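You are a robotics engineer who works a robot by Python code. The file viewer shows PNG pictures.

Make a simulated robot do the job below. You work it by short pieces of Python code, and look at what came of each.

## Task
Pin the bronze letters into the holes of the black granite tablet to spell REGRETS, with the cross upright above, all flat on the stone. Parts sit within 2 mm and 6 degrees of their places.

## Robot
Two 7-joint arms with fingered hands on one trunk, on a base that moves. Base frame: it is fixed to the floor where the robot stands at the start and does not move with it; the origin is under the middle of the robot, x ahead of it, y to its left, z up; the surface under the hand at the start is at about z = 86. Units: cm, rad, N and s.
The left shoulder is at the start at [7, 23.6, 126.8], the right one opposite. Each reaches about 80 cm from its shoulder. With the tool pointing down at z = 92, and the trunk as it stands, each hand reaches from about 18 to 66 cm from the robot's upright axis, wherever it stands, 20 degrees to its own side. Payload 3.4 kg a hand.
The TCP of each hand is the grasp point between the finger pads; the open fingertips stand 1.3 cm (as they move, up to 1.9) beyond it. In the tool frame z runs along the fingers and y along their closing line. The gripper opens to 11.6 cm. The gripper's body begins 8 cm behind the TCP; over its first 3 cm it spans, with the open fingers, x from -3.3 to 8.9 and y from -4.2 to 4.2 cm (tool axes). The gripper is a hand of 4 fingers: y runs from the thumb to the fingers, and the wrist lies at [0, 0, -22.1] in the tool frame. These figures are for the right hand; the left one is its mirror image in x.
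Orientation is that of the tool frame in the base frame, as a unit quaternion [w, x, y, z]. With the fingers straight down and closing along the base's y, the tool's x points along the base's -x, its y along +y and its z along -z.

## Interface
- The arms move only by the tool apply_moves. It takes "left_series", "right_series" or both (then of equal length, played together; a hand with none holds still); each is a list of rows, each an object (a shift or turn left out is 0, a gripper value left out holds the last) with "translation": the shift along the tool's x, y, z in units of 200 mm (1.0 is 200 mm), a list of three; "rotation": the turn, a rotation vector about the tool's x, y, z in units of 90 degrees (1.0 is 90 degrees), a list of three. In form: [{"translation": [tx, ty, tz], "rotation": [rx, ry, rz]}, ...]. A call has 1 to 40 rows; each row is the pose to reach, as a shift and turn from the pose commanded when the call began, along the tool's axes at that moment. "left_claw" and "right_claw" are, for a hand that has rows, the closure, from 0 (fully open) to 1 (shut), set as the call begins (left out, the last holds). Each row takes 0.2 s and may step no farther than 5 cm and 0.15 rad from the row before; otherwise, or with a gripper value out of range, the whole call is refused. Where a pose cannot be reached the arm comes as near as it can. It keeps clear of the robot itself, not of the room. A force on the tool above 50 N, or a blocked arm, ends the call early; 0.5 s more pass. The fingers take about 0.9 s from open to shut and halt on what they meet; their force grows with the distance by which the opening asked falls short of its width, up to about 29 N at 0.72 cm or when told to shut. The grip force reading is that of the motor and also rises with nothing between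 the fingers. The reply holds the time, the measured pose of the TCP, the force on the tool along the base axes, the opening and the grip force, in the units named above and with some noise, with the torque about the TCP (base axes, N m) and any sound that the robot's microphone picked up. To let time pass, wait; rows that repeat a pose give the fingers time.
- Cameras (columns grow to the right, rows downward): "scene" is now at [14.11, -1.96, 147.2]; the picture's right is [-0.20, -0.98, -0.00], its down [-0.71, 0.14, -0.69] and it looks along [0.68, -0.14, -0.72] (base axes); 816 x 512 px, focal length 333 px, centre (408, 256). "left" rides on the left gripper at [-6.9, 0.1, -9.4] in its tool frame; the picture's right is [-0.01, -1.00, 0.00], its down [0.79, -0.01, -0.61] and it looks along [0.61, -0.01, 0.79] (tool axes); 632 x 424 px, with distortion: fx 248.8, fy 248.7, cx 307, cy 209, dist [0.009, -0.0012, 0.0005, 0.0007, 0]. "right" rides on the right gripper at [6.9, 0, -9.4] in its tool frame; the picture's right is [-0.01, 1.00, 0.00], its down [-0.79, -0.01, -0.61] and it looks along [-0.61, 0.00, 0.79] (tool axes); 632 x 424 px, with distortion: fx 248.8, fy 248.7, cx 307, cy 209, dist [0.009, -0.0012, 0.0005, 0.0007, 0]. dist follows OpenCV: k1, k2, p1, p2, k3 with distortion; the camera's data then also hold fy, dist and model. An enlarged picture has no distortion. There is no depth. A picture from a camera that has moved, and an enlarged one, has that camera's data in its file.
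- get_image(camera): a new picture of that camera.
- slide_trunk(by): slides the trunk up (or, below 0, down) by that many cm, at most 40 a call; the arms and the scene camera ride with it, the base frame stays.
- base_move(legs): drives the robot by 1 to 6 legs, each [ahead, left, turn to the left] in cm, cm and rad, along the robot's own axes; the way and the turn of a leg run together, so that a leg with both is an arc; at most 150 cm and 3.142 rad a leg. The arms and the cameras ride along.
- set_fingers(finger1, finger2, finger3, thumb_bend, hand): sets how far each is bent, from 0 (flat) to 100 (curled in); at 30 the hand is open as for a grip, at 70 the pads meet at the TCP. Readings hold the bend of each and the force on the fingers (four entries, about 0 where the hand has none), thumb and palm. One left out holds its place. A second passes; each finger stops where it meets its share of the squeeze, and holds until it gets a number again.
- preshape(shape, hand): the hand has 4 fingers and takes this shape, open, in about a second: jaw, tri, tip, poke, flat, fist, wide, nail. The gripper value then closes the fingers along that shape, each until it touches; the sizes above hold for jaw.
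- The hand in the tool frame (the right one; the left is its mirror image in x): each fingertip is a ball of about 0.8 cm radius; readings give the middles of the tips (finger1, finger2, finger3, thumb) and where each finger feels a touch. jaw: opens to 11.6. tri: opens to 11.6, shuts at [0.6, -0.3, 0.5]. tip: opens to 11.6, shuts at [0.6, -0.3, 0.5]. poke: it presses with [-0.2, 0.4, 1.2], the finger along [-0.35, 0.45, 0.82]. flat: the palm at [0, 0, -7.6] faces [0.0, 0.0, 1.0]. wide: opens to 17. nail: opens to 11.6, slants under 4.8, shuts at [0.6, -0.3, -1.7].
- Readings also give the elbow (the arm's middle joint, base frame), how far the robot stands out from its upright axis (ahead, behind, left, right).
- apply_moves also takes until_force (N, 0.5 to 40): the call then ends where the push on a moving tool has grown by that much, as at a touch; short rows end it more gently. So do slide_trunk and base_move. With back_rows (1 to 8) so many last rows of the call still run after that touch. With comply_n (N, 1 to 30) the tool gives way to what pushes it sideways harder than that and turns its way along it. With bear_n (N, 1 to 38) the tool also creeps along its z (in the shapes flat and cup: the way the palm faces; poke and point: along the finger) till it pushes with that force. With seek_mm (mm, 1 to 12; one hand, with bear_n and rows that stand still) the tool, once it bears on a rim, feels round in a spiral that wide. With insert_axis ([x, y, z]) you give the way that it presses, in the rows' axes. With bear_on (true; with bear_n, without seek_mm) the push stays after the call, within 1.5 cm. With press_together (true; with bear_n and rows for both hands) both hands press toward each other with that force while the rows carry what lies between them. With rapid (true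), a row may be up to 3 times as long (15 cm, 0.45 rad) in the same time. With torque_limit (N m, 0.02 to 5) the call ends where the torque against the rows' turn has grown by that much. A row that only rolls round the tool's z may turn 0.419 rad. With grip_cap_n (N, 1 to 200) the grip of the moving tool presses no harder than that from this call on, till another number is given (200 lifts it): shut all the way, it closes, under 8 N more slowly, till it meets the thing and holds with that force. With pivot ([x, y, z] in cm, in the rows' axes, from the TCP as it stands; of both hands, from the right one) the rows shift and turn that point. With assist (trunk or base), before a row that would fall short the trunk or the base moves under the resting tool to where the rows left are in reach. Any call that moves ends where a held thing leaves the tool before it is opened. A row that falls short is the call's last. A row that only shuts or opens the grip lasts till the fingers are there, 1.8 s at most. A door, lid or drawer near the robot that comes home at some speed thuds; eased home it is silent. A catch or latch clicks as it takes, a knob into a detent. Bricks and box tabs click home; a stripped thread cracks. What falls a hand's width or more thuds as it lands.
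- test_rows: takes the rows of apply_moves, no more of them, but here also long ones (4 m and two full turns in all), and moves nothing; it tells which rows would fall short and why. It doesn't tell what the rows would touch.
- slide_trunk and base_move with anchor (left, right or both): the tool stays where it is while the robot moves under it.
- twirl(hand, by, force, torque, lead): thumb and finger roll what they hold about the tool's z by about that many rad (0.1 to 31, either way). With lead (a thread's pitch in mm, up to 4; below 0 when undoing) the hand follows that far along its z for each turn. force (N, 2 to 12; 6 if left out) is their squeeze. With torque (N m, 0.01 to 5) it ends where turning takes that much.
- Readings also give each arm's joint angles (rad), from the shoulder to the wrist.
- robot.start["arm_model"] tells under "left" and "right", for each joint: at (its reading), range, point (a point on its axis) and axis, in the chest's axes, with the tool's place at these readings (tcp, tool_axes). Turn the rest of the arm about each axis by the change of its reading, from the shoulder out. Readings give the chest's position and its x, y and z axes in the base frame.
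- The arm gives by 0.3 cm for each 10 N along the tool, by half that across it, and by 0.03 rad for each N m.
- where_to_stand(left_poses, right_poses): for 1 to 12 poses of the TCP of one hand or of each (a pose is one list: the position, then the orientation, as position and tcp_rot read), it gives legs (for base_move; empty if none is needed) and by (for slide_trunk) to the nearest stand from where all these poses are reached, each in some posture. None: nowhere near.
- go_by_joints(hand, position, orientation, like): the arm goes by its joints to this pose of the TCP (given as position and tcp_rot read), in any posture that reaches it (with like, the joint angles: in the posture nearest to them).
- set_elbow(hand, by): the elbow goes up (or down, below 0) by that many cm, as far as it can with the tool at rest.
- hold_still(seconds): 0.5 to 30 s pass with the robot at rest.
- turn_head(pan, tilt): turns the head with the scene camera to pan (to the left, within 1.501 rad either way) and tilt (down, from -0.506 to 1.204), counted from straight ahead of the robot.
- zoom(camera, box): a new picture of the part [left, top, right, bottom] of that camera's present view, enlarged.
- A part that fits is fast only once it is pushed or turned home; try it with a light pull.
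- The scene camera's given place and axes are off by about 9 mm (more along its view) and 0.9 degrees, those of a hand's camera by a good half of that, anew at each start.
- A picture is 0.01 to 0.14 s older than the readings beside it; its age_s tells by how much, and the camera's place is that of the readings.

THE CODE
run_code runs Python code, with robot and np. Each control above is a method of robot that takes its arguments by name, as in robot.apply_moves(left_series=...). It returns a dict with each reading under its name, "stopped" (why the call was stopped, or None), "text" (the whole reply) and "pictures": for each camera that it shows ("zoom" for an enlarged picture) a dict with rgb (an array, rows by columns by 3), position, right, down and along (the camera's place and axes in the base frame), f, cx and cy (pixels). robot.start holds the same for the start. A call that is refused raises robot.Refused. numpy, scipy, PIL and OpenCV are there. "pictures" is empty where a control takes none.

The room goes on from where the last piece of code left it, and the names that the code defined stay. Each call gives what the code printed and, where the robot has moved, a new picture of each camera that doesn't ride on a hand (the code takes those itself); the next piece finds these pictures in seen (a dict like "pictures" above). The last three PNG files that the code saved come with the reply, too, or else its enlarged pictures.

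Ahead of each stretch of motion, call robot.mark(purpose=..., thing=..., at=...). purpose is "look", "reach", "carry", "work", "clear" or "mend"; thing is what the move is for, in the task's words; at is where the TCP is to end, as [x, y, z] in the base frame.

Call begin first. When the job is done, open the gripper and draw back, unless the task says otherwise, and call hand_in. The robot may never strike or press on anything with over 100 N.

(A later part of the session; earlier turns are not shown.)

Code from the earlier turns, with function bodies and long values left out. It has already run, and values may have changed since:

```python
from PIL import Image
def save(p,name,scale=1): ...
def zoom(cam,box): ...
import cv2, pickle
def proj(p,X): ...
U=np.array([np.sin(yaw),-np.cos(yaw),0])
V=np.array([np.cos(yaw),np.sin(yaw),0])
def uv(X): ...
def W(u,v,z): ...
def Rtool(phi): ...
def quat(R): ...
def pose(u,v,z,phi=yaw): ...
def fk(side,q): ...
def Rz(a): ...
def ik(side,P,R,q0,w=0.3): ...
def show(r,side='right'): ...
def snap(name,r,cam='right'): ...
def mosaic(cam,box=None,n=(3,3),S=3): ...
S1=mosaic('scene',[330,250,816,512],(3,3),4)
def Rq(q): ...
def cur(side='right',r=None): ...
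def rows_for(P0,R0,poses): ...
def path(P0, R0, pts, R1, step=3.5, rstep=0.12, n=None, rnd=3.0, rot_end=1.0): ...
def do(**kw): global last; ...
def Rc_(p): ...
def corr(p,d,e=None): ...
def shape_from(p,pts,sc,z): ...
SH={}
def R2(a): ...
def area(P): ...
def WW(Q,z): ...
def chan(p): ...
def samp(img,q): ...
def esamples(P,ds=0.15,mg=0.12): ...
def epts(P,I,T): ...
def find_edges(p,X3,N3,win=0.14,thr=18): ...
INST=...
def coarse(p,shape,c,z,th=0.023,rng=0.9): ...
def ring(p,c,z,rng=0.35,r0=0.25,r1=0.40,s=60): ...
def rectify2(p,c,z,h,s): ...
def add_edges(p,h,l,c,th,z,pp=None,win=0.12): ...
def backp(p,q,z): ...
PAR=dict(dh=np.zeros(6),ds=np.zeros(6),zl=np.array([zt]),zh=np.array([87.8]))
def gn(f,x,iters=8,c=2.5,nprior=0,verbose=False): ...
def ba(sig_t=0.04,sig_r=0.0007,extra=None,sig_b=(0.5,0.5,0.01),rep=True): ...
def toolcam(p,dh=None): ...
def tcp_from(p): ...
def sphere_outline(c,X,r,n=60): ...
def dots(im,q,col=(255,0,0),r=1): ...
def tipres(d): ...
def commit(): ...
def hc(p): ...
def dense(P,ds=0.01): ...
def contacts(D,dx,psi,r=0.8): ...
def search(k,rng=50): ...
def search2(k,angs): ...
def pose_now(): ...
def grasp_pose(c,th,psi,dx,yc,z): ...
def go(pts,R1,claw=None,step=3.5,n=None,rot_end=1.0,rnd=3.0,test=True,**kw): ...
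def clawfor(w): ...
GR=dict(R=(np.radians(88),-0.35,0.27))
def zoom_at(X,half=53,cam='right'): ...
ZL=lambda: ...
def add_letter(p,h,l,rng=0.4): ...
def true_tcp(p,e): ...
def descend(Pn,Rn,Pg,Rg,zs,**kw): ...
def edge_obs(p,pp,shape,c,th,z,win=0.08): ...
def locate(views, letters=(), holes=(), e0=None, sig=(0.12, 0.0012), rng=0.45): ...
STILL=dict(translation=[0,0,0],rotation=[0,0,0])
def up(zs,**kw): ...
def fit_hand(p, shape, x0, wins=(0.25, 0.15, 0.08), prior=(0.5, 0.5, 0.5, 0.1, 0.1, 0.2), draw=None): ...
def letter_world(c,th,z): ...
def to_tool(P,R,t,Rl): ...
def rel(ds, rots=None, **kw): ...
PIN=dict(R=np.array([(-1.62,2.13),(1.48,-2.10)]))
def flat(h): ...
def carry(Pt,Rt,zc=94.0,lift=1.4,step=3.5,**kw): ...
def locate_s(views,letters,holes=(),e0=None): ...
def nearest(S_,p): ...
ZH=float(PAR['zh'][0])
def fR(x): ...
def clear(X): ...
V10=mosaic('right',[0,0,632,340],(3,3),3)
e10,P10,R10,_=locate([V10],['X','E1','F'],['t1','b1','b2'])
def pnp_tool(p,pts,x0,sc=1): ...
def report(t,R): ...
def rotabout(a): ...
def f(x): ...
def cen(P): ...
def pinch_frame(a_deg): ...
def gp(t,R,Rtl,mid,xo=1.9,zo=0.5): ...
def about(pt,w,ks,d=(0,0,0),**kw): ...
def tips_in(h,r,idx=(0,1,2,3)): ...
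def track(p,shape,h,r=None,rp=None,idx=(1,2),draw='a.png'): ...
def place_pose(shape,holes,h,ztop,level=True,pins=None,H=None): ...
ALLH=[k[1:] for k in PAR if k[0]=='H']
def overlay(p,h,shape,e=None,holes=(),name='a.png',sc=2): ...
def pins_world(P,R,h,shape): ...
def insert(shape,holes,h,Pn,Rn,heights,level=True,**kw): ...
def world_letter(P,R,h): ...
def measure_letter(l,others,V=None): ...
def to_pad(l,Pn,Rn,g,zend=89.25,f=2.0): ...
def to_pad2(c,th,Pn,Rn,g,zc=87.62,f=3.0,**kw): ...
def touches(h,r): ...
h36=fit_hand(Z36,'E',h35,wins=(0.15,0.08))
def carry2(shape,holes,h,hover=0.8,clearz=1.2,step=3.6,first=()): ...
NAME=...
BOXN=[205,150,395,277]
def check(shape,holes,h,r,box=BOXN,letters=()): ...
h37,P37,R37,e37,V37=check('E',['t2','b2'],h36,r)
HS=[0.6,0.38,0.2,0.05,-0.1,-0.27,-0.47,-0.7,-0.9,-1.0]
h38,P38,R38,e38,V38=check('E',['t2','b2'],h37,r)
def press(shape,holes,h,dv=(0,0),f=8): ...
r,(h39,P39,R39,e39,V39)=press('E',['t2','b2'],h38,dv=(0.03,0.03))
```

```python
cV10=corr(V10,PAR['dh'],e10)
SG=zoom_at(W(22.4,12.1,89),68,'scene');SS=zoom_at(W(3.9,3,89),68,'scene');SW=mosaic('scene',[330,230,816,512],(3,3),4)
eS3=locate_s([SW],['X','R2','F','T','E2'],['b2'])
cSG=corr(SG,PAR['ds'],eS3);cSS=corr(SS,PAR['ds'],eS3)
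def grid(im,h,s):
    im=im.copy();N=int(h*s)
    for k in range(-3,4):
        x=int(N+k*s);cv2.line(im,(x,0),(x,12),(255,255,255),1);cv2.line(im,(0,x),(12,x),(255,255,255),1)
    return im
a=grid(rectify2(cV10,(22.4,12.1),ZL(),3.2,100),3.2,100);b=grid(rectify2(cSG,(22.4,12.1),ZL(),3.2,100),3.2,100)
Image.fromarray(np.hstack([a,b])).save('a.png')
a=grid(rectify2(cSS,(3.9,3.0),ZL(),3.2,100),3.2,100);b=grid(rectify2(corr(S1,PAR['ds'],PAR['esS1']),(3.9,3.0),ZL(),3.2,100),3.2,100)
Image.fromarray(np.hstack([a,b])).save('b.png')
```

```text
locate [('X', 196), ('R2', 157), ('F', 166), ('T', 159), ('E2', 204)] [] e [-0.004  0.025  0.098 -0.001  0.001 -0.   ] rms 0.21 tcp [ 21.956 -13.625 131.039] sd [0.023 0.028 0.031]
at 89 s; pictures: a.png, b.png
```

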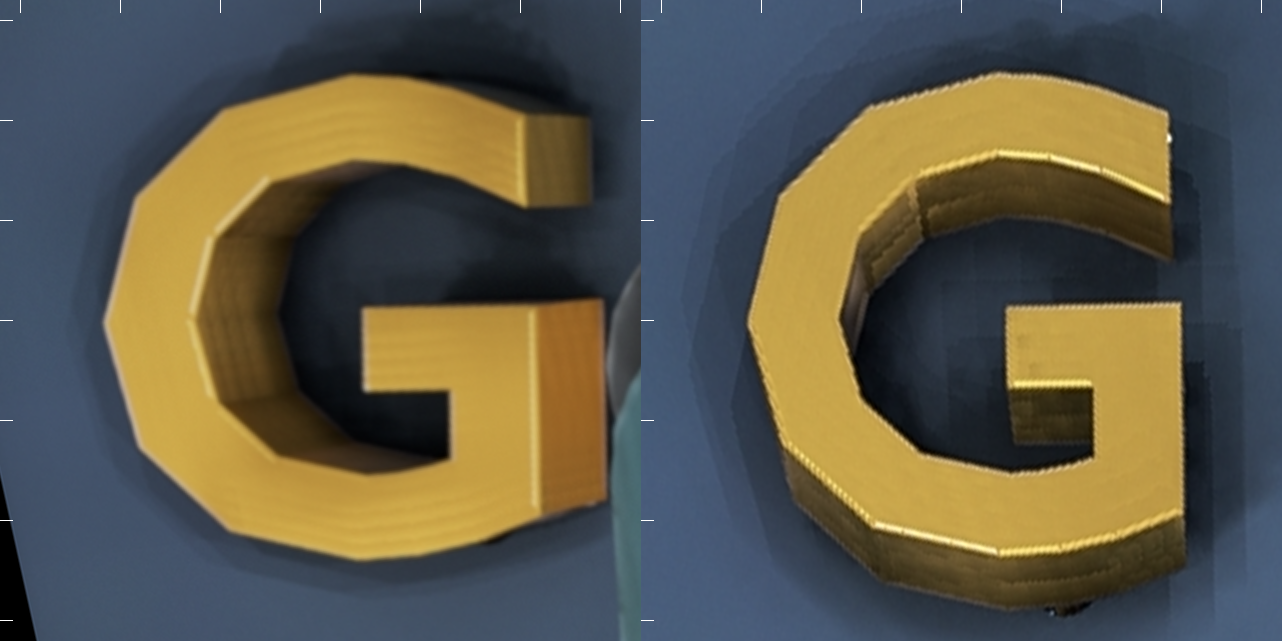

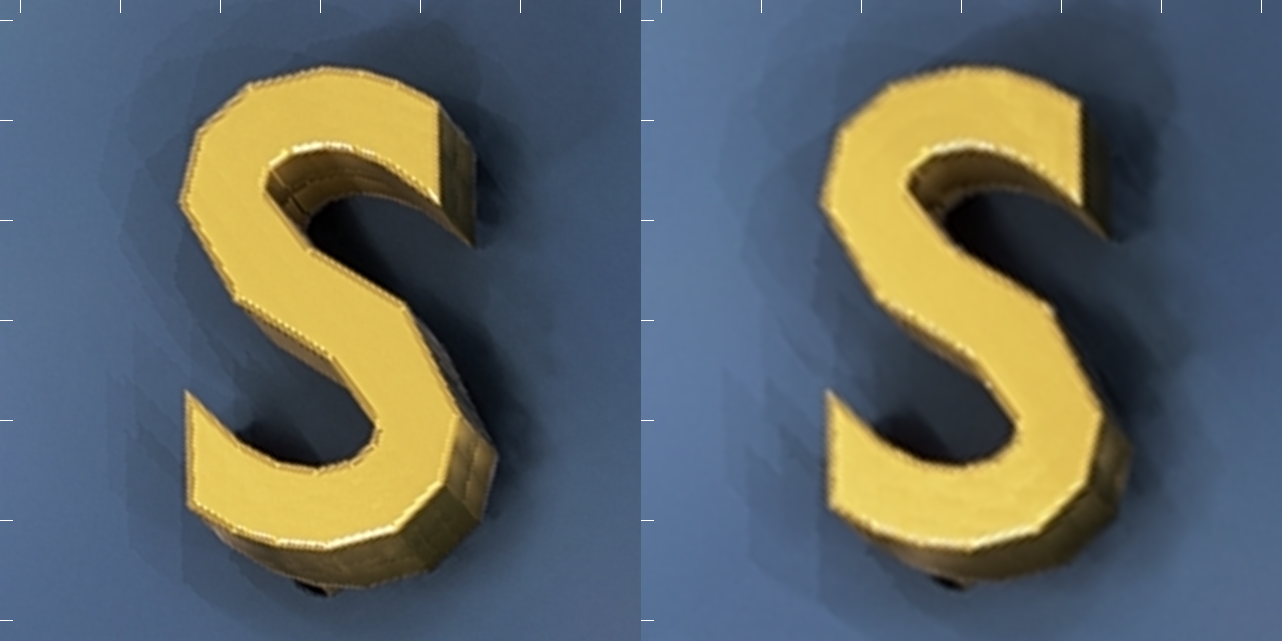

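```python
from scipy.optimize import linprog
def trace(pts,c0,th=0.016):
    P=np.array([((a-320)/100,(320-b)/100) for a,b in pts])@R2(th);c=(P.max(0)+P.min(0))/2;P=P-c
    if area(P)<0: P=P[::-1].copy()
    return P,np.array(c0)+R2(th)@c
SH['G'],cG=trace([(527,208),(526,113),(440,85),(400,76),(352,73),(222,109),(134,198),(104,322),(138,447),(230,532),(359,561),(420,556),(541,517),(537,305),(362,308),(363,392),(451,391),(451,459),(372,475),(278,459),(218,403),(198,320),(216,238),(270,182),(356,160),(405,163),(460,179)],(22.4,12.1))
SH['S'],cS_=trace([(440,205),(439,102),(390,78),(355,68),(318,67),(248,86),(197,133),(180,202),(235,300),(331,360),(375,420),(375,444),(360,461),(320,470),(270,463),(235,442),(185,389),(190,507),(240,537),(285,548),(330,549),(398,531),(444,483),(458,414),(405,305),(312,250),(268,192),(270,172),(288,154),(320,146),(360,151),(400,171)],(3.9,3.0))
INST['G']=['G',*cG,0.016];INST['S']=['S',*cS_,0.016];PAR['IG']=np.r_[cG,0.016];PAR['IS']=np.r_[cS_,0.016]
print(PAR['IG'],PAR['IS'],cen(SH['G']),cen(SH['S']),SH['T'].round(2).tolist())
def nail_contacts(P,dx,psi,hw=0.41):
    Q=P@R2(psi);out=[]
    for lx in(dx-1.9,dx+1.9):
        for sg in(1,-1):
            best=None
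            for i in range(len(Q)):
                a,b=Q[i],Q[(i+1)%len(Q)]
                if abs(a[0]-lx)<=hw and(best is None or sg*a[1]>best[0]): best=(sg*a[1],a[0],0.0)
                for xe in(lx-hw,lx+hw):
                    if (a[0]-xe)*(b[0]-xe)<0:
                        m=(b[1]-a[1])/(b[0]-a[0]);y=a[1]+m*(xe-a[0])
                        if best is None or sg*y>best[0]+1e-9: best=(sg*y,xe,np.arctan(-sg*m))
            if best is None: return None
            out.append((best[1],sg*best[0],best[2],sg))
    return np.array(out)   # x, y, angle of the outward normal towards +x, side
def need_mu(C):
    # force on the letter: (fx, -sg); friction angle needed
    x,y,th,sg=C.T;lo,hi=0,0.9
    for _ in range(7):
        m=(lo+hi)/2;b=[(-np.tan(min(t+m,1.5)),-np.tan(max(t-m,-1.5))) for t in th]
        ok=linprog(np.zeros(4),A_eq=[np.ones(4),-y],b_eq=[0,np.sum(x*sg)],bounds=b).status==0
        if ok: hi=m
        else: lo=m
    return np.degrees(hi)
def nsearch(k,angs,tol=0.12,top=5):
    res=[]
    for psi in angs:
        dxs=np.arange(-1.2,1.21,0.06);Cs=[nail_contacts(SH[k],dx,np.radians(psi)) for dx in dxs]
        mus=np.array([99 if C is None or min(C[0,1],C[2,1])-max(C[1,1],C[3,1])<0.7 else need_mu(C) for C in Cs])
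        n=int(round(tol/0.06));w=np.array([mus[max(0,i-n):i+n+1].max() if n<=i<len(dxs)-n else 99 for i in range(len(dxs))])
        i=np.argmin(w+0.01*np.abs(dxs))
        if w[i]<99:
            good=dxs[w<=w[i]+1];print(k,'psi',psi,'dx %.2f (%.2f..%.2f)'%(dxs[i],good.min(),good.max()),'need %.0f deg'%w[i],'y',Cs[i][:,1].round(2),'ang',np.degrees(Cs[i][:,2]).round(0))
nsearch('G',[0,70,80,85,90,95,100,110]);nsearch('R',[-10,0,10,70,80,85,90,95,100,110]);nsearch('S',[50,60,70,80,90,100,110,120,130]);nsearch('T',[90])
```

```text
[22.409 12.124  0.016] [3.89  3.119 0.016] (np.float64(10.59725), array([ 0.117, -0.109])) (np.float64(7.1066), array([-0.011, -0.031])) [[-2.0, 2.35], [-1.99, 1.52], [-0.46, 1.51], [-0.46, -2.36], [0.45, -2.36], [0.45, 1.52], [2.0, 1.5], [1.99, 2.36]]
G psi 0 dx 0.00 (-0.12..0.54) need 14 deg y [ 1.58 -1.61  2.22 -2.24] ang [-44. -44.  19.  17.]
G psi 70 dx 0.48 (0.48..0.48) need 16 deg y [ 1.86 -2.73  1.15 -1.5 ] ang [-34.   0.  55.  20.]
G psi 80 dx 0.06 (0.06..0.12) need 8 deg y [ 1.66 -2.49  1.56 -1.84] ang [-24.   0.  36.  10.]
G psi 85 dx -0.18 (-0.18..-0.12) need 6 deg y [ 1.42 -2.34  1.73 -1.97] ang [-51.   0.  41.   5.]
G psi 90 dx 0.00 (-0.06..0.00) need 4 deg y [ 1.61 -2.17  1.58 -2.08] ang [-46.   0.  46.   0.]
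G psi 95 dx 0.18 (0.12..0.18) need 5 deg y [ 1.77 -2.06  1.38 -2.25] ang [-41.  -5.  51.   0.]
G psi 100 dx -0.12 (-0.18..0.00) need 8 deg y [ 1.54 -1.92  1.68 -2.4 ] ang [-36. -10.  25.   0.]
G psi 110 dx -0.48 (-0.48..-0.48) need 16 deg y [ 1.18 -1.59  1.85 -2.65] ang [-56. -20.  35.   0.]
R psi -10 dx 0.00 (0.00..0.06) need 20 deg y [ 2.18 -2.6  -1.15 -2.11] ang [-10. -80.  45.  10.]
R psi 0 dx -0.18 (-0.30..-0.18) need 18 deg y [ 2.4  -2.34 -1.45 -2.34] ang [-0. -0. 55.  0.]
R psi 10 dx -0.54 (-0.54..-0.54) need 36 deg y [-0.47 -2.02  1.72 -2.64] ang [-80. -10.  50.   0.]
R psi 70 dx -0.06 (-0.06..-0.06) need 25 deg y [ 1.48 -2.58  2.62 -0.45] ang [-20. -70.   0.  35.]
R psi 80 dx 0.00 (-0.84..0.18) need 17 deg y [ 1.68 -2.3   2.3  -0.62] ang [-10.   0.   0.  25.]
R psi 85 dx -0.54 (-0.54..-0.54) need 13 deg y [ 1.75 -2.12  2.08 -0.87] ang [-5.  0. -5.  0.]
R psi 90 dx -0.60 (-0.72..-0.60) need 2 deg y [ 1.92 -1.92  1.92 -0.96] ang [0. 0. 0. 0.]
R psi 95 dx -0.36 (-0.54..-0.36) need 7 deg y [ 2.11 -1.71  1.83 -1.01] ang [ 0.  0.  5. 10.]
R psi 100 dx -0.78 (-0.78..-0.78) need 6 deg y [-0.33 -1.49  1.82 -1.12] ang [-23.   0.  10.   0.]
R psi 110 dx -0.54 (-0.54..-0.54) need 8 deg y [ 0.13 -1.    1.69 -1.32] ang [-13.  15.  20.   0.]
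S psi 50 dx 0.06 (0.06..0.06) need 32 deg y [ 0.53 -1.87  1.75 -0.29] ang [  0. -36.  36.   0.]
S psi 60 dx 0.06 (0.06..0.30) need 27 deg y [ 0.73 -1.81  1.72 -0.52] ang [-32. -15.  18.  30.]
S psi 70 dx 0.06 (0.00..0.12) need 10 deg y [ 0.91 -1.67  1.57 -0.74] ang [-22. -25.  28.  20.]
S psi 80 dx 0.30 (-0.12..0.30) need 14 deg y [ 1.16 -1.52  1.28 -0.93] ang [-12.  -2.  38.  10.]
S psi 90 dx 0.12 (0.06..0.12) need 13 deg y [ 1.34 -1.31  1.23 -1.23] ang [ -2. -12.  15.   0.]
S psi 100 dx 0.00 (-0.06..0.18) need 16 deg y [ 1.64 -1.09  1.08 -1.57] ang [  0. -22.  25.   0.]
S psi 110 dx -0.12 (-0.24..-0.12) need 23 deg y [ 1.75 -0.84  0.92 -1.86] ang [-38. -32.   0.   0.]
S psi 120 dx 0.06 (0.06..0.24) need 26 deg y [ 1.92 -0.67  0.65 -1.83] ang [-28.  -5.   2.  33.]
S psi 130 dx 0.06 (-0.18..0.18) need 30 deg y [ 1.94 -0.43  0.39 -1.86] ang [-35. -15.  12.  33.]
T psi 90 dx -0.72 (-0.72..0.72) need 3 deg y [ 0.46 -0.45  1.99 -2.  ] ang [-0. -0. -1.  0.]
at 89 s; pictures: none, as the robot has not moved
```

```python
def nclaw(w): return 1-w/11.6
def release(shape,w):
    P0,R0=pose_now();robot.mark(purpose='clear',thing=NAME[shape],at=[float(x) for x in P0+[0,0,2.2]])
    return rel([[0,0,0.02],[0,0,0.3],[0,0,1.1],[0,0,2.2]],right_claw=nclaw(w))
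def to_hover(l,g,w,z=89.9,step=4.2):
    Pg,Rg=grasp_pose(PAR['I'+l][:2],PAR['I'+l][2],*g,z)
    robot.mark(purpose='reach',thing=NAME[INST[l][0]],at=[float(x) for x in np.r_[Pg[:2],87.6]])
    P0,R0=pose_now();d=(Pg-P0);d[2]=0;d/=np.linalg.norm(d)
    return go([np.r_[P0[:2],91.3]+2.5*d,np.r_[Pg[:2],91.3]-2.5*d,Pg],Rg,claw=nclaw(w),step=step)
r=release('E',3.3)
V40=mosaic('right',[0,0,632,340],(3,3),3);save(V40,'c.png',0.7)
GR['G']=(np.pi/2,0.0,-0.33)
r=to_hover('G',GR['G'],4.75)
V41=mosaic('right',[0,0,632,340],(3,3),3);save(V41,'b.png',0.7)
e41,P41,R41,_=locate([V41],['G','F','R2','X'])
Z41=zoom('right',[205,110,395,237])
h41=track(Z41,'G',to_tool(P41,R41,*letter_world(PAR['IG'][:2],PAR['IG'][2],ZL())));t,th=world_letter(P41,R41,h41)
```

```text
t 90.9 stop None | pos [53.19, -48.05, 90.0] uv [62.05 22.07 90.  ] q [-0.006, 0.995, -0.1, 0.004] F [-0.2, 0.4, -0.3] M [0.0, 0.0, 0.03] w 3.22 gf 0.1
   tips [[1.86, 2.46, -1.69], [-1.85, 2.43, -1.77], [-1.91, -2.37, -1.71], [1.87, -2.43, -1.7]] ff [0.1, 0.1, 0.0, 0.0, 0.0, 0.1] bend [62.0, 63.0, 63.0, 48.0] j [0.606, 2.265, -1.365, 1.984, -1.169, 0.82, -1.199] elb [29.85, -49.82, 131.9]
   extra {"right joints allow a turn about the tool's z of": [5.236, -1.745]}
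t 94.9 stop None | pos [52.26, -7.54, 89.82] uv [22.69 12.44 89.82] q [0.0, 0.995, -0.101, 0.0] F [0.3, -0.1, -0.4] M [0.0, -0.01, 0.01] w 4.79 gf 0.2
   tips [[1.87, 2.96, -1.46], [-1.88, 2.89, -1.39], [-1.94, -2.92, -1.38], [1.93, -2.77, -1.29]] ff [0.0, 0.0, 0.0, 0.0, 0.1, 0.0] bend [58.0, 58.0, 58.0, 48.0] j [0.674, 0.923, -0.784, 2.101, -2.004, 1.812, 0.096] elb [46.56, -37.02, 106.11]
   extra {"right joints allow a turn about the tool's z of": [2.967, -3.142]}
   cam-tcp uv [22.883 12.467 89.812] err [ 0.144  0.338 -0.088] rot err [-0.09  0.04  0.02]
locate [('G', 214), ('F', 166), ('R2', 26)] [] e [-0.043  0.078  0.157  0.002  0.     0.002] rms 0.17 tcp [22.816 12.405 89.972] sd [0.011 0.013 0.022]
in hand G n 346 med err 0.004 t [-0.267 -0.409  0.887] normal tilt [-0.33 -0.04] yaw 90.00 sd [0.008 0.002 0.012 0.003 0.002 0.002]
letter at [22.413 12.13  89.085] yaw 1.06 tilt [-0.04 -0.3 ]
at 95 s; pictures: scene, c.png, b.png, a.png
```

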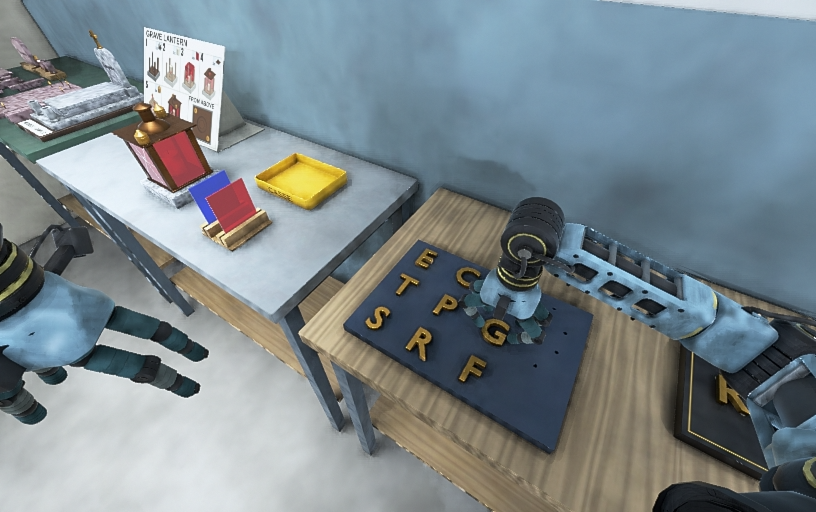

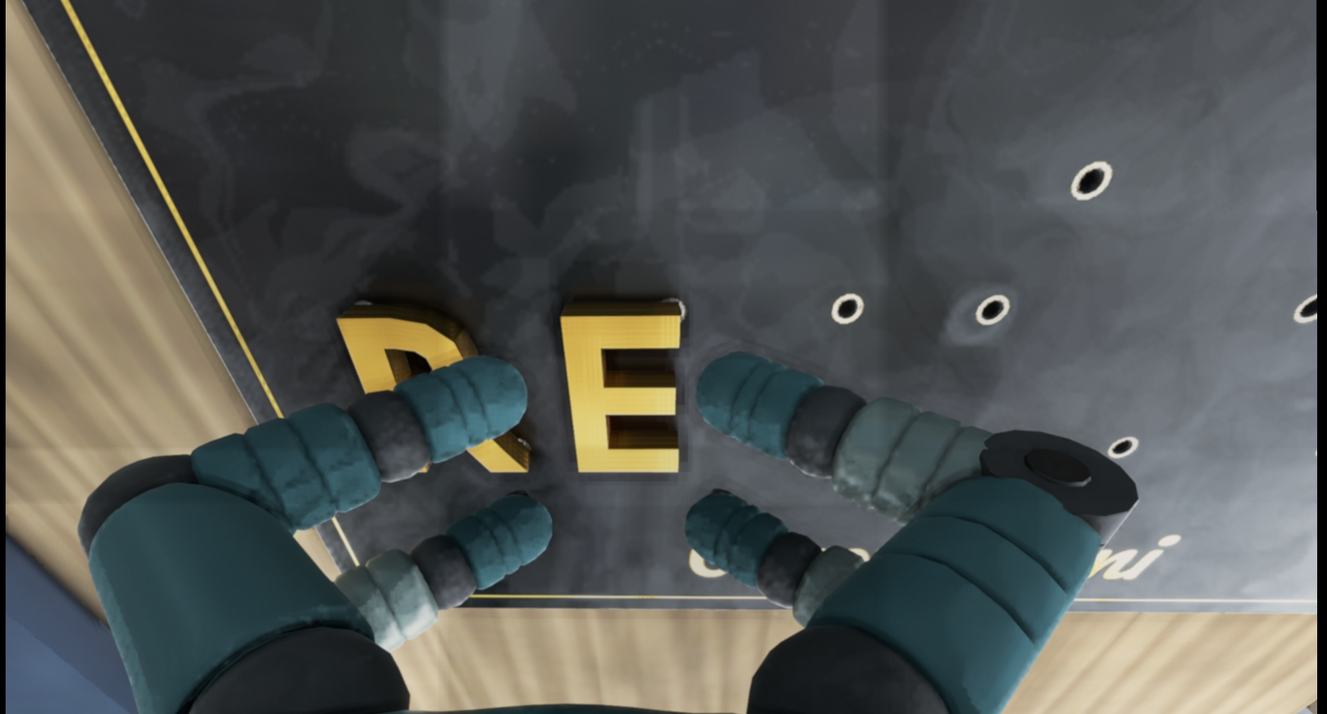

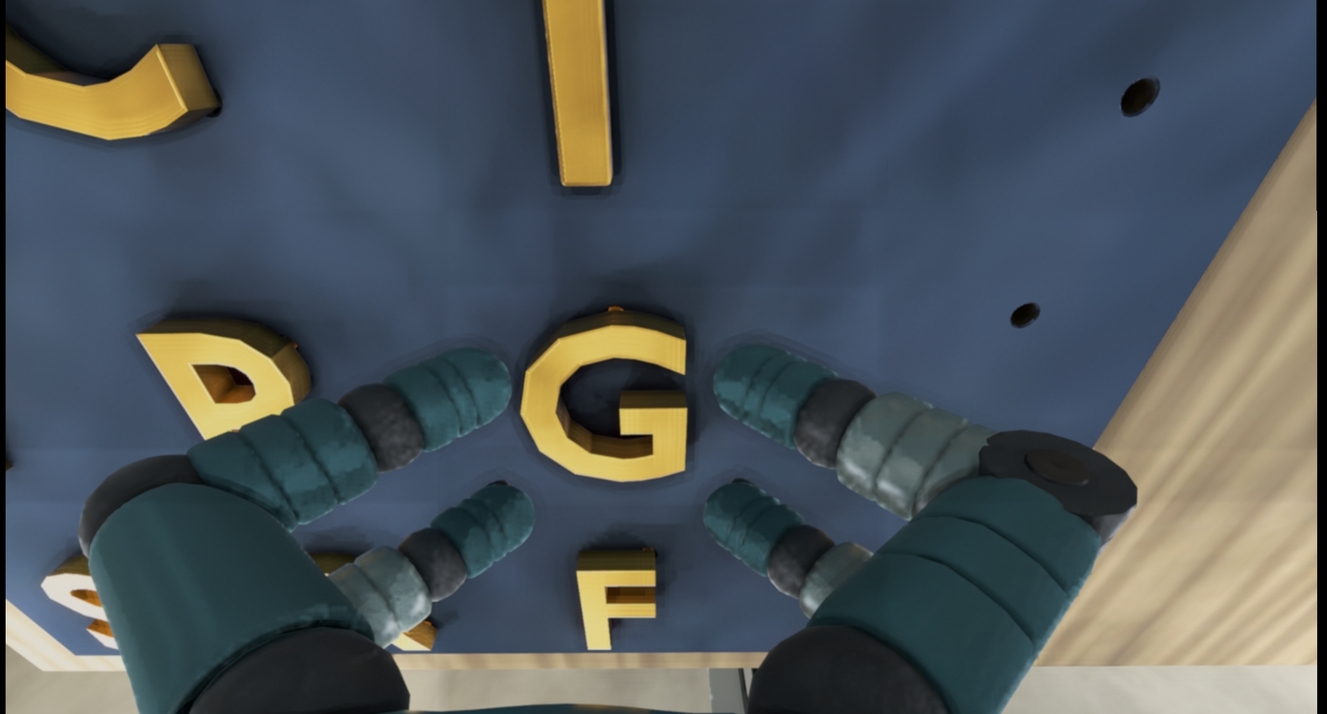

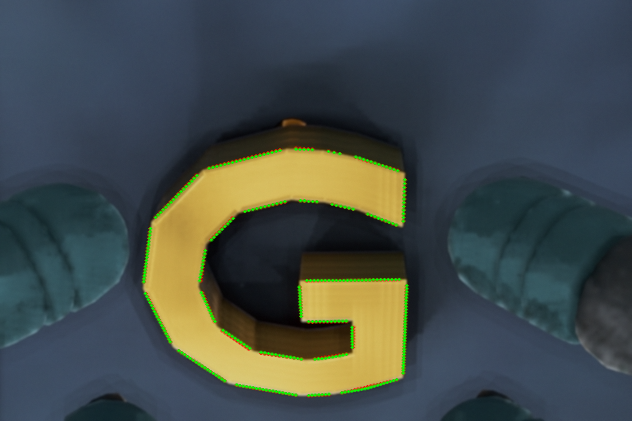

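```python
GR['G']=(np.pi/2,0.0,-0.3)
def land(c,th,Pn,Rn,g,zc=87.72,f=5.0):
    Pg,Rg=grasp_pose(c,th,*g,zc)
    zs=[z for z in np.arange(Pn[2]-0.3,zc+0.55,-0.45)]+[zc+0.35,zc+0.17,zc+0.05,zc-0.05,zc-0.12]
    r=descend(Pn,Rn,Pg,Rg,zs,until_force=f);return r,Pg,Rg
r,Pg,Rg=land(t[:2],th,P41,R41,GR['G'])
BOXW=[195,140,405,281]
Z42=zoom('right',BOXW)
x0=to_tool(Pg,Rg,*letter_world(t[:2],th,ZL()));print(x0[0])
h42=track(Z42,'G',x0,r,idx=(0,1,2,3))
```

```text
t 96.9 stop None | pos [51.68, -7.34, 87.79] uv [22.62 11.83 87.79] q [0.0, 0.995, -0.101, 0.0] F [0.8, 0.6, -0.2] M [0.0, -0.01, 0.0] w 4.79 gf 0.0
   tips [[1.87, 2.96, -1.46], [-1.88, 2.89, -1.39], [-1.94, -2.92, -1.38], [1.93, -2.77, -1.29]] ff [0.0, 0.0, 0.0, 0.0, 0.1, 0.0] bend [58.0, 58.0, 58.0, 48.0] j [0.637, 0.916, -0.817, 2.093, -2.051, 1.765, 0.098] elb [46.06, -36.93, 105.32]
   extra {"right joints allow a turn about the tool's z of": [2.967, -3.142]}
[-0.    -0.3   -1.357]
in hand G n 340 med err 0.005 t [ 0.269 -0.307 -1.247] normal tilt [-0.31  0.02] yaw 89.95 sd [0.008 0.002 0.01  0.002 0.002 0.002]
tip 0 in letter frame [3.27 1.6  0.21]
tip 1 in letter frame [ 3.2  -2.15  0.16]
tip 2 in letter frame [-2.61 -2.21  0.14]
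tip 3 in letter frame [-2.46  1.66  0.03]
at 97 s; pictures: scene, a.png
```

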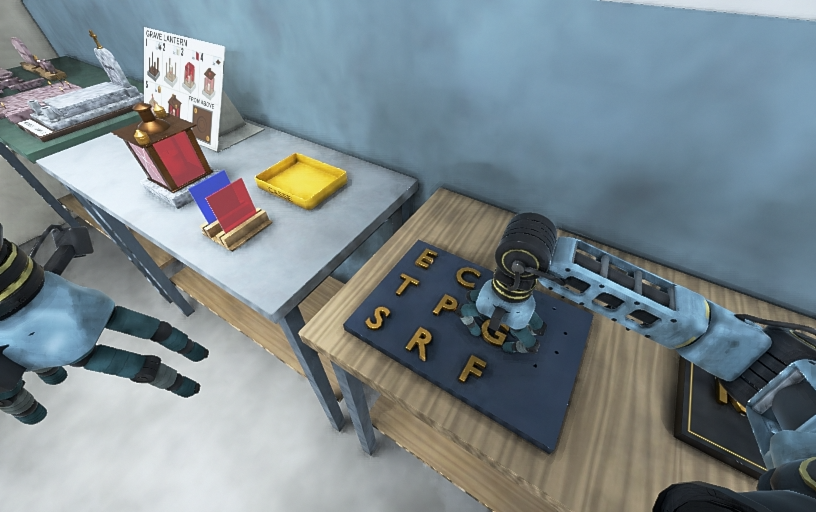

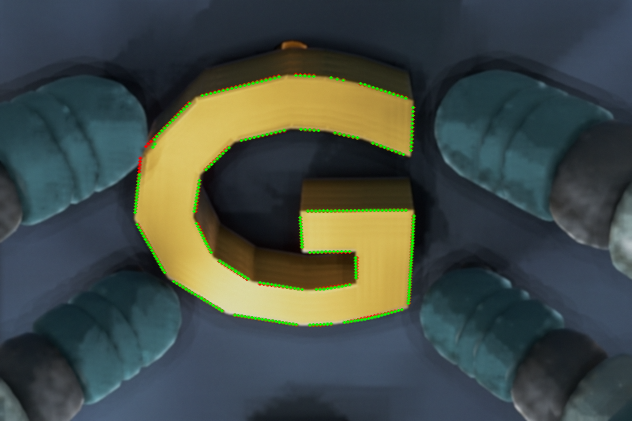

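```python
def fix(h,want,dzmax=0.3):
    P0,R0=pose_now();d=np.array(h[0])-np.array(want);d[2]=np.clip(d[2],-0.2,dzmax)
    return rel([R0@d*0.7,R0@d],until_force=6)
r=fix(h42,(0.02,-0.3,-1.42))
Z43=zoom('right',BOXW);h43=track(Z43,'G',(np.array([0,-0.3,-1.42]),h42[1]),r,idx=(0,1,2,3))
assert abs(h43[0][0])<0.13
def shut(shape,h,n=6):
    r=do(right_series=[STILL]*n,right_claw=1.0,grip_cap_n=22)
    Z=zoom('right',BOXW);hh=track(Z,shape,(h[0]+[0,0,0.2],h[1]),r,idx=(0,1,2,3));touches(hh,r);return r,hh
r,h44=shut('G',h43)
```

```text
t 97.5 stop None | pos [51.92, -7.47, 87.52] uv [22.7  12.09 87.52] q [-0.001, 0.995, -0.101, 0.0] F [0.0, 0.1, 0.4] M [0.0, -0.03, 0.03] w 4.79 gf 0.2
   tips [[1.87, 2.96, -1.46], [-1.88, 2.89, -1.39], [-1.94, -2.92, -1.38], [1.93, -2.77, -1.29]] ff [0.3, 0.0, 0.1, 0.1, 0.9, 0.1] bend [58.0, 58.0, 58.0, 48.0] j [0.635, 0.92, -0.817, 2.089, -2.051, 1.759, 0.093] elb [45.96, -37.09, 105.5]
   extra {'right_touch': [None, None, None, [2.3, -2.8, -0.38]], "right joints allow a turn about the tool's z of": [2.967, -3.142]}
in hand G n 338 med err 0.005 t [ 0.15  -0.343 -1.358] normal tilt [-0.31 -0.03] yaw 90.00 sd [0.008 0.002 0.01  0.002 0.002 0.002]
tip 0 in letter frame [3.3  1.72 0.09]
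tip 1 in letter frame [ 3.23 -2.03  0.04]
tip 2 in letter frame [-2.58 -2.09  0.04]
tip 3 in letter frame [-2.43  1.78 -0.08]
Traceback (most recent call last):
  File "code73", line 7, in <module>
    assert abs(h43[0][0])<0.13
           ^^^^^^^^^^^^^^^^^^^
AssertionError
at 98 s; pictures: scene, a.png
```

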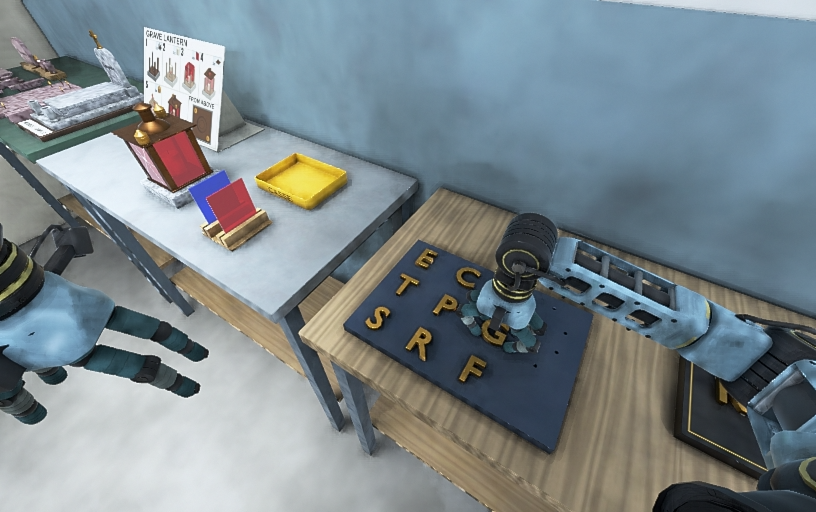

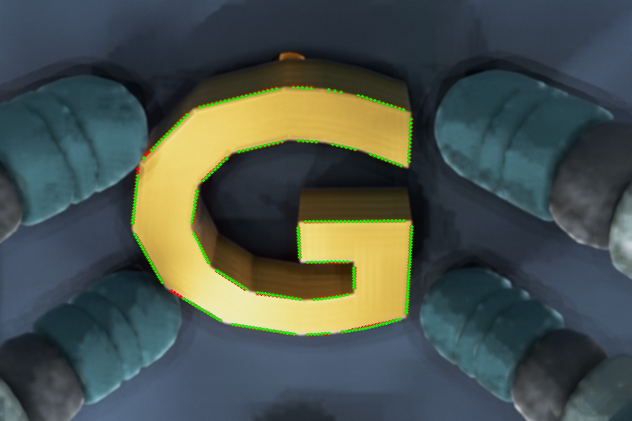

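```python
def shut(shape,h,n=6):
    r=do(right_series=[STILL]*n,right_claw=1.0,grip_cap_n=22)
    Z=zoom('right',BOXW);hh=track(Z,shape,(h[0]+[0,0,0.2],h[1]),r,idx=(0,1,2,3));touches(hh,r);return r,hh
r=fix(h43,(0.0,-0.32,-1.38))
Z43=zoom('right',BOXW);h43=track(Z43,'G',(np.array([0,-0.3,-1.4]),h42[1]),r,idx=(0,1,2,3))
assert abs(h43[0][0])<0.12
r,h44=shut('G',h43)
```

```text
t 98.4 stop None | pos [51.91, -7.47, 87.54] uv [22.7  12.08 87.54] q [0.0, 0.995, -0.101, 0.0] F [-2.0, 0.2, 4.0] M [0.01, -0.03, -0.01] w 4.74 gf 0.1
   tips [[1.87, 2.96, -1.46], [-1.88, 2.89, -1.39], [-1.81, -2.88, -1.37], [1.91, -2.87, -1.45]] ff [1.2, 0.8, 0.8, 0.0, 1.0, 0.0] bend [58.0, 58.0, 58.0, 48.0] j [0.639, 0.918, -0.817, 2.082, -2.053, 1.759, 0.086] elb [45.96, -37.09, 105.5]
   extra {'right_touch': [[1.9, 2.85, -0.41], [-1.95, 2.71, -0.35], [-1.91, -2.78, -0.41], [2.28, -2.92, -0.37]], "right joints allow a turn about the tool's z of": [2.967, -3.142]}
in hand G n 341 med err 0.005 t [-0.015 -0.34  -1.377] normal tilt [-0.25  0.01] yaw 90.00 sd [0.008 0.002 0.01  0.002 0.002 0.002]
tip 0 in letter frame [3.3  1.89 0.08]
tip 1 in letter frame [ 3.23 -1.87  0.02]
tip 2 in letter frame [-2.54 -1.8   0.  ]
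tip 3 in letter frame [-2.53  1.93  0.06]
t 100.3 stop None | pos [52.12, -7.48, 87.68] uv [22.67 12.29 87.68] q [0.001, 0.995, -0.1, -0.002] F [0.3, 0.3, 4.9] M [-0.11, 0.07, 0.01] w 2.85 gf 19.4
   tips [[1.93, 2.03, -1.89], [-1.88, 1.98, -1.87], [-1.9, -2.14, -1.74], [1.87, -2.14, -1.92]] ff [12.6, 13.1, 16.0, 0.0, 13.8, 0.0] bend [67.0, 66.0, 64.0, 48.0] j [0.641, 0.918, -0.817, 2.079, -2.049, 1.763, 0.086] elb [45.96, -37.09, 105.5]
   extra {'left_mean force': [-0.05, 0.01, -0.01], 'right_mean force': [-0.23, 0.21, 2.76], 'right_touch': [[1.86, 1.83, -1.14], [-1.88, 1.94, -1.19], [-1.42, -1.99, -1.0], [1.48, -1.87, -1.03]], "right joints allow a turn about the tool's z of": [2.967, -3.142]}
in hand G n 249 med err 0.005 t [ 0.025 -0.274 -1.372] normal tilt [-0.5   1.18] yaw 90.57 sd [0.012 0.004 0.014 0.004 0.002 0.005]
tip 0 in letter frame [2.27 1.93 0.55]
tip 1 in letter frame [ 2.26 -1.88  0.56]
tip 2 in letter frame [-1.85 -1.94  0.35]
tip 3 in letter frame [-1.89  1.83  0.49]
touch 0 [ 2.09  1.85 -0.2 ] from tip [-0.07 -0.2   0.75]
touch 1 [ 2.24 -1.88 -0.12] from tip [ 0.   -0.04  0.68]
touch 2 [-1.69 -1.47 -0.39] from tip [0.48 0.15 0.74]
touch 3 [-1.6   1.44 -0.39] from tip [-0.39  0.27  0.89]
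at 100 s; pictures: scene, a.png
```

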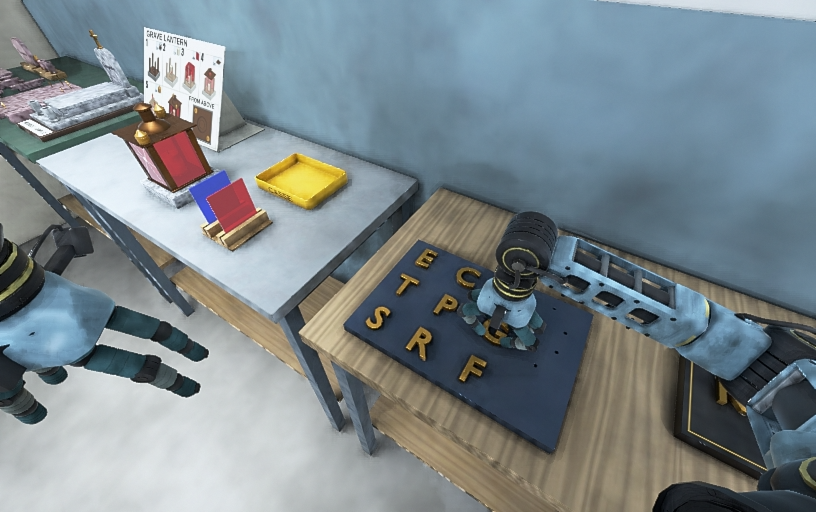

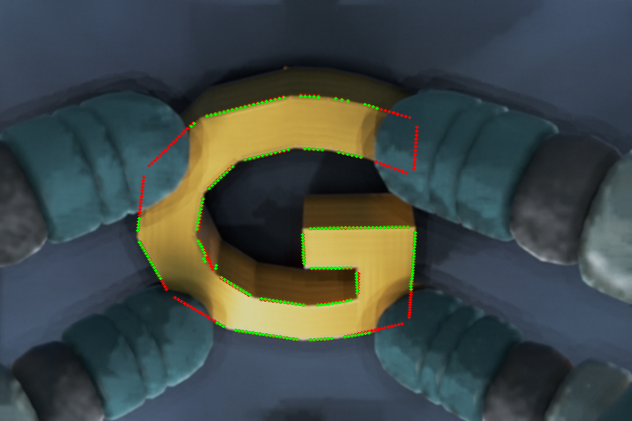

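```python
robot.mark(purpose='carry',thing='bronze letter G',at=[float(x) for x in W(67.7,22,88)])
r=rel([[0,0,0.2],[0,0,0.55],[0,0,0.9],[0,0,1.1],[0,0,1.1],[0,0,1.1]])
Z45=zoom('right',BOXW);h45=track(Z45,'G',h44,r,idx=(0,1,2,3));touches(h45,r);P,R=pose_now();world_letter(P,R,h45)
d=R2(-0.0157)@(PAR['Ht3']-PAR['Hb3']);print(d)
PIN['G']=np.array([(0.3,2.17),(0.3-d[0],2.17-d[1])])
Z45b=zoom('right',[240,135,346,206]);overlay(Z45b,h45,'G',name='b.png')
save(zoom_at(W(22.4,12,89),68,'scene'),'c.png',1.5)
```

```text
t 101.8 stop None | pos [52.17, -7.45, 88.5] uv [22.63 12.33 88.5 ] q [0.0, 0.995, -0.099, -0.001] F [-2.2, 1.5, -2.3] M [0.0, 0.02, 0.01] w 2.76 gf 22.6
   tips [[1.93, 1.96, -1.77], [-1.95, 2.09, -1.81], [-1.9, -2.14, -1.74], [1.87, -2.14, -1.92]] ff [13.9, 14.9, 19.5, 0.1, 17.2, 0.1] bend [66.0, 66.0, 65.0, 48.0] j [0.653, 0.925, -0.805, 2.093, -2.028, 1.778, 0.089] elb [46.32, -37.0, 106.02]
   extra {'left_mean force': [-0.26, -0.03, 0.27], 'right_mean force': [-1.81, 1.68, -1.85], 'right_touch': [[1.67, 1.9, -0.99], [-1.85, 1.92, -0.86], [-1.4, -2.03, -1.03], [1.35, -1.83, -1.04]], "right joints allow a turn about the tool's z of": [2.967, -3.142]}
in hand G n 248 med err 0.005 t [ 0.018 -0.192 -1.335] normal tilt [-1.1   3.39] yaw 90.49 sd [0.013 0.005 0.015 0.004 0.002 0.006]
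tip 0 in letter frame [2.11 1.94 0.53]
tip 1 in letter frame [ 2.27 -1.94  0.65]
tip 2 in letter frame [-1.95 -1.93  0.33]
tip 3 in letter frame [-1.99  1.84  0.43]
touch 0 [ 2.09  1.67 -0.25] from tip [-0.26 -0.06  0.78]
touch 1 [ 2.15 -1.86 -0.31] from tip [ 0.1  -0.17  0.95]
touch 2 [-1.8  -1.44 -0.39] from tip [0.5  0.11 0.71]
touch 3 [-1.63  1.31 -0.42] from tip [-0.52  0.31  0.88]
letter at [22.584 12.293 89.854] yaw 0.58 tilt [ 3.35 -0.88]
[-0.536  4.318]
at 102 s; pictures: scene, a.png, b.png, c.png
```

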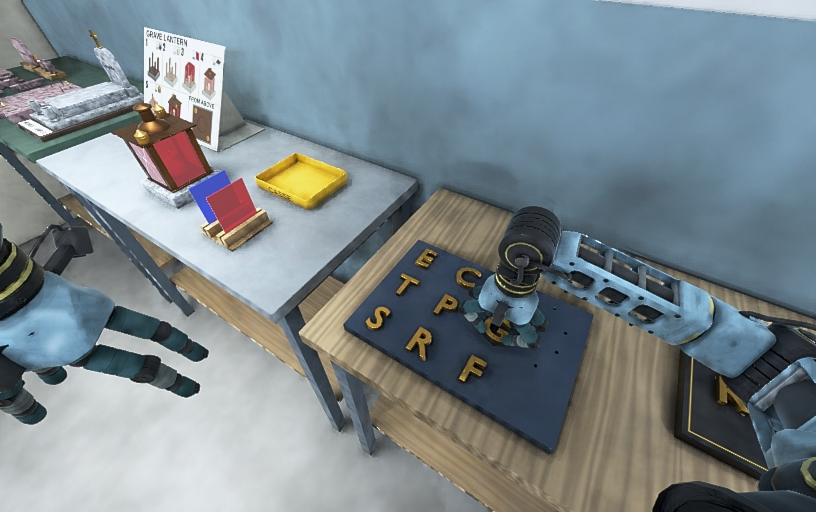

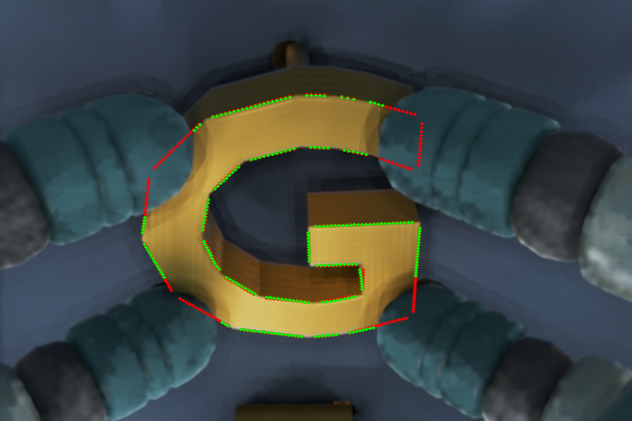

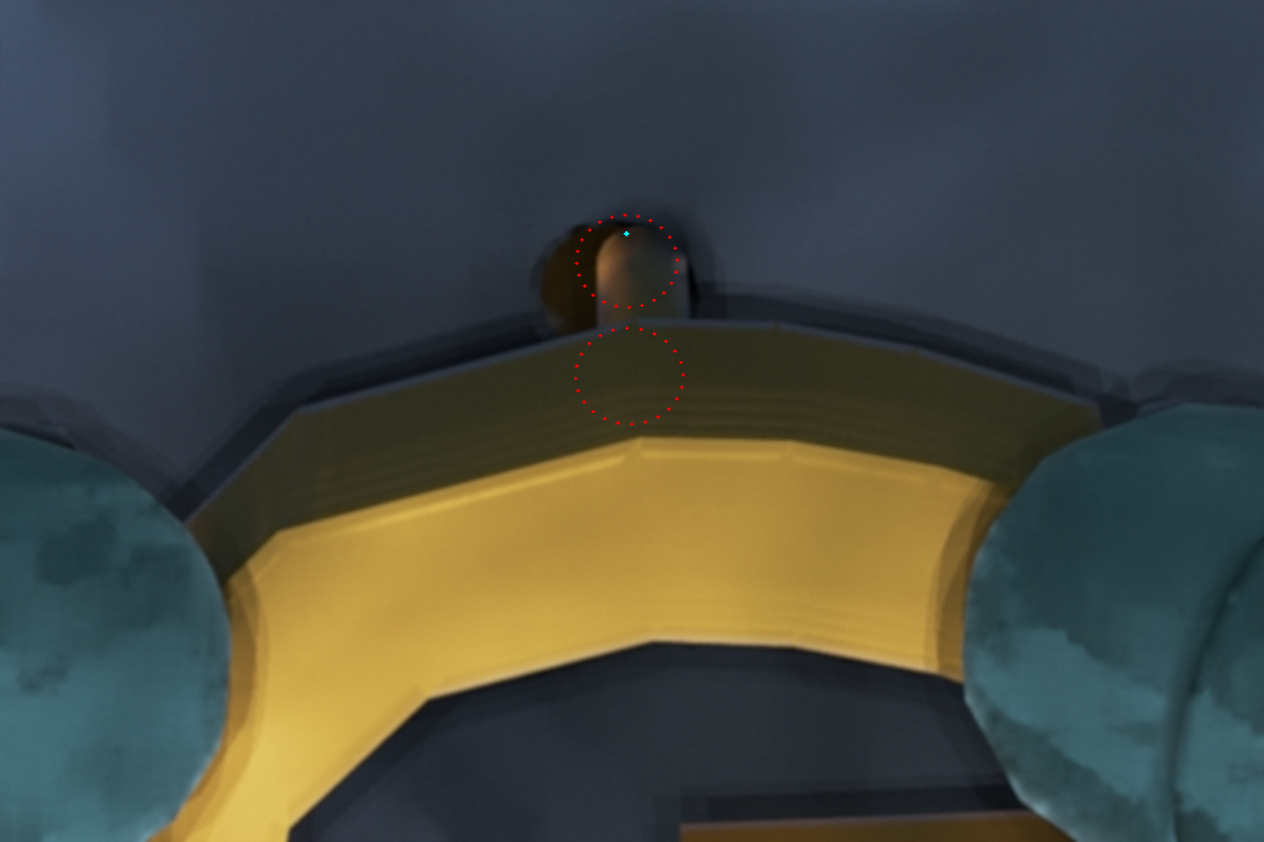

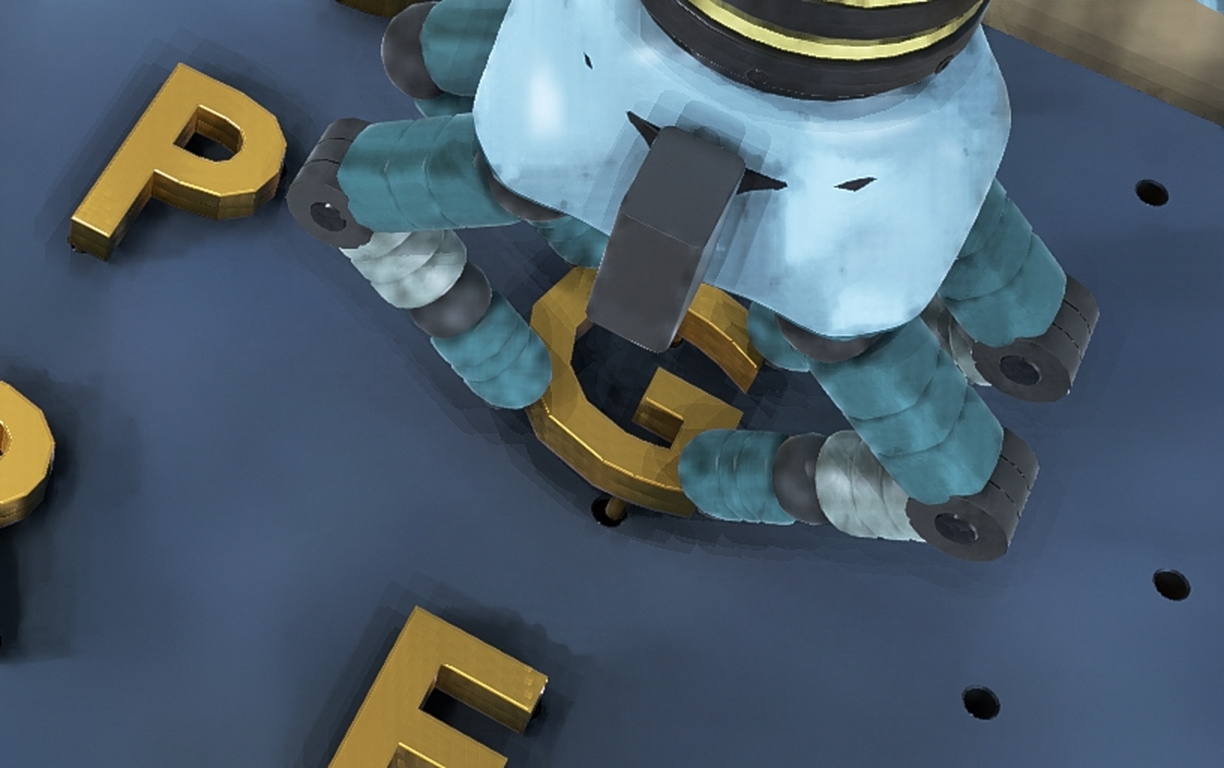

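```python
PIN['G']=np.array([(0.36,2.16),(0.36-d[0],2.16-d[1])])
r=carry2('G',['t3','b3'],h45,first=(0.25,0.6),step=4.0)
h46,P46,R46,e46,V46=check('G',['t3','b3'],h45,r,BOXW);tips_in(h46,r);touches(h46,r)
Z46b=zoom('right',[240,125,346,196]);overlay(Z46b,h46,'G',e46,['t3'],name='c.png')
```

```text
t 106.6 stop None | pos [51.77, -53.23, 89.58] uv [67.42 21.8  89.58] q [0.027, 0.995, -0.096, -0.011] F [0.4, 0.3, -0.5] M [-0.02, 0.0, 0.04] w 2.75 gf 21.7
   tips [[1.93, 1.96, -1.77], [-1.95, 2.09, -1.81], [-1.87, -2.14, -1.84], [1.9, -2.03, -1.91]] ff [14.1, 13.4, 19.9, 0.0, 19.1, 0.0] bend [66.0, 66.0, 65.0, 48.0] j [0.665, 2.274, -1.459, 1.899, -1.206, 0.876, -1.293] elb [28.75, -50.57, 130.94]
   extra {'right_touch': [[1.86, 1.91, -1.02], [-1.82, 1.93, -0.88], [-1.48, -1.84, -0.86], [1.31, -1.83, -1.14]], "right joints allow a turn about the tool's z of": [5.585, -1.745]}
in hand G n 240 med err 0.005 t [ 0.043 -0.186 -1.249] normal tilt [-1.54  2.66] yaw 90.31 sd [0.013 0.004 0.015 0.004 0.003 0.006]
locate [] ['t3', 't4', 'c2'] e [-0.166  0.174  0.046  0.     0.    -0.   ] rms 0.24 tcp [67.238 21.535 89.732] sd [0.023 0.019 0.041]
pins - holes [[-0.19, -0.33, 0.69], [-0.18, -0.33, 0.66]]
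tip 0 in letter frame [2.11 1.91 0.57]
tip 1 in letter frame [ 2.26 -1.96  0.72]
tip 2 in letter frame [-1.97 -1.91  0.55]
tip 3 in letter frame [-1.88  1.86  0.52]
touch 0 [ 2.09  1.82 -0.18] from tip [-0.07 -0.05  0.75]
touch 1 [ 2.14 -1.86 -0.22] from tip [ 0.13 -0.16  0.93]
touch 2 [-1.63 -1.54 -0.42] from tip [0.39 0.3  0.98]
touch 3 [-1.64  1.25 -0.22] from tip [-0.59  0.2   0.77]
at 107 s; pictures: scene, a.png, b.png, c.png
```

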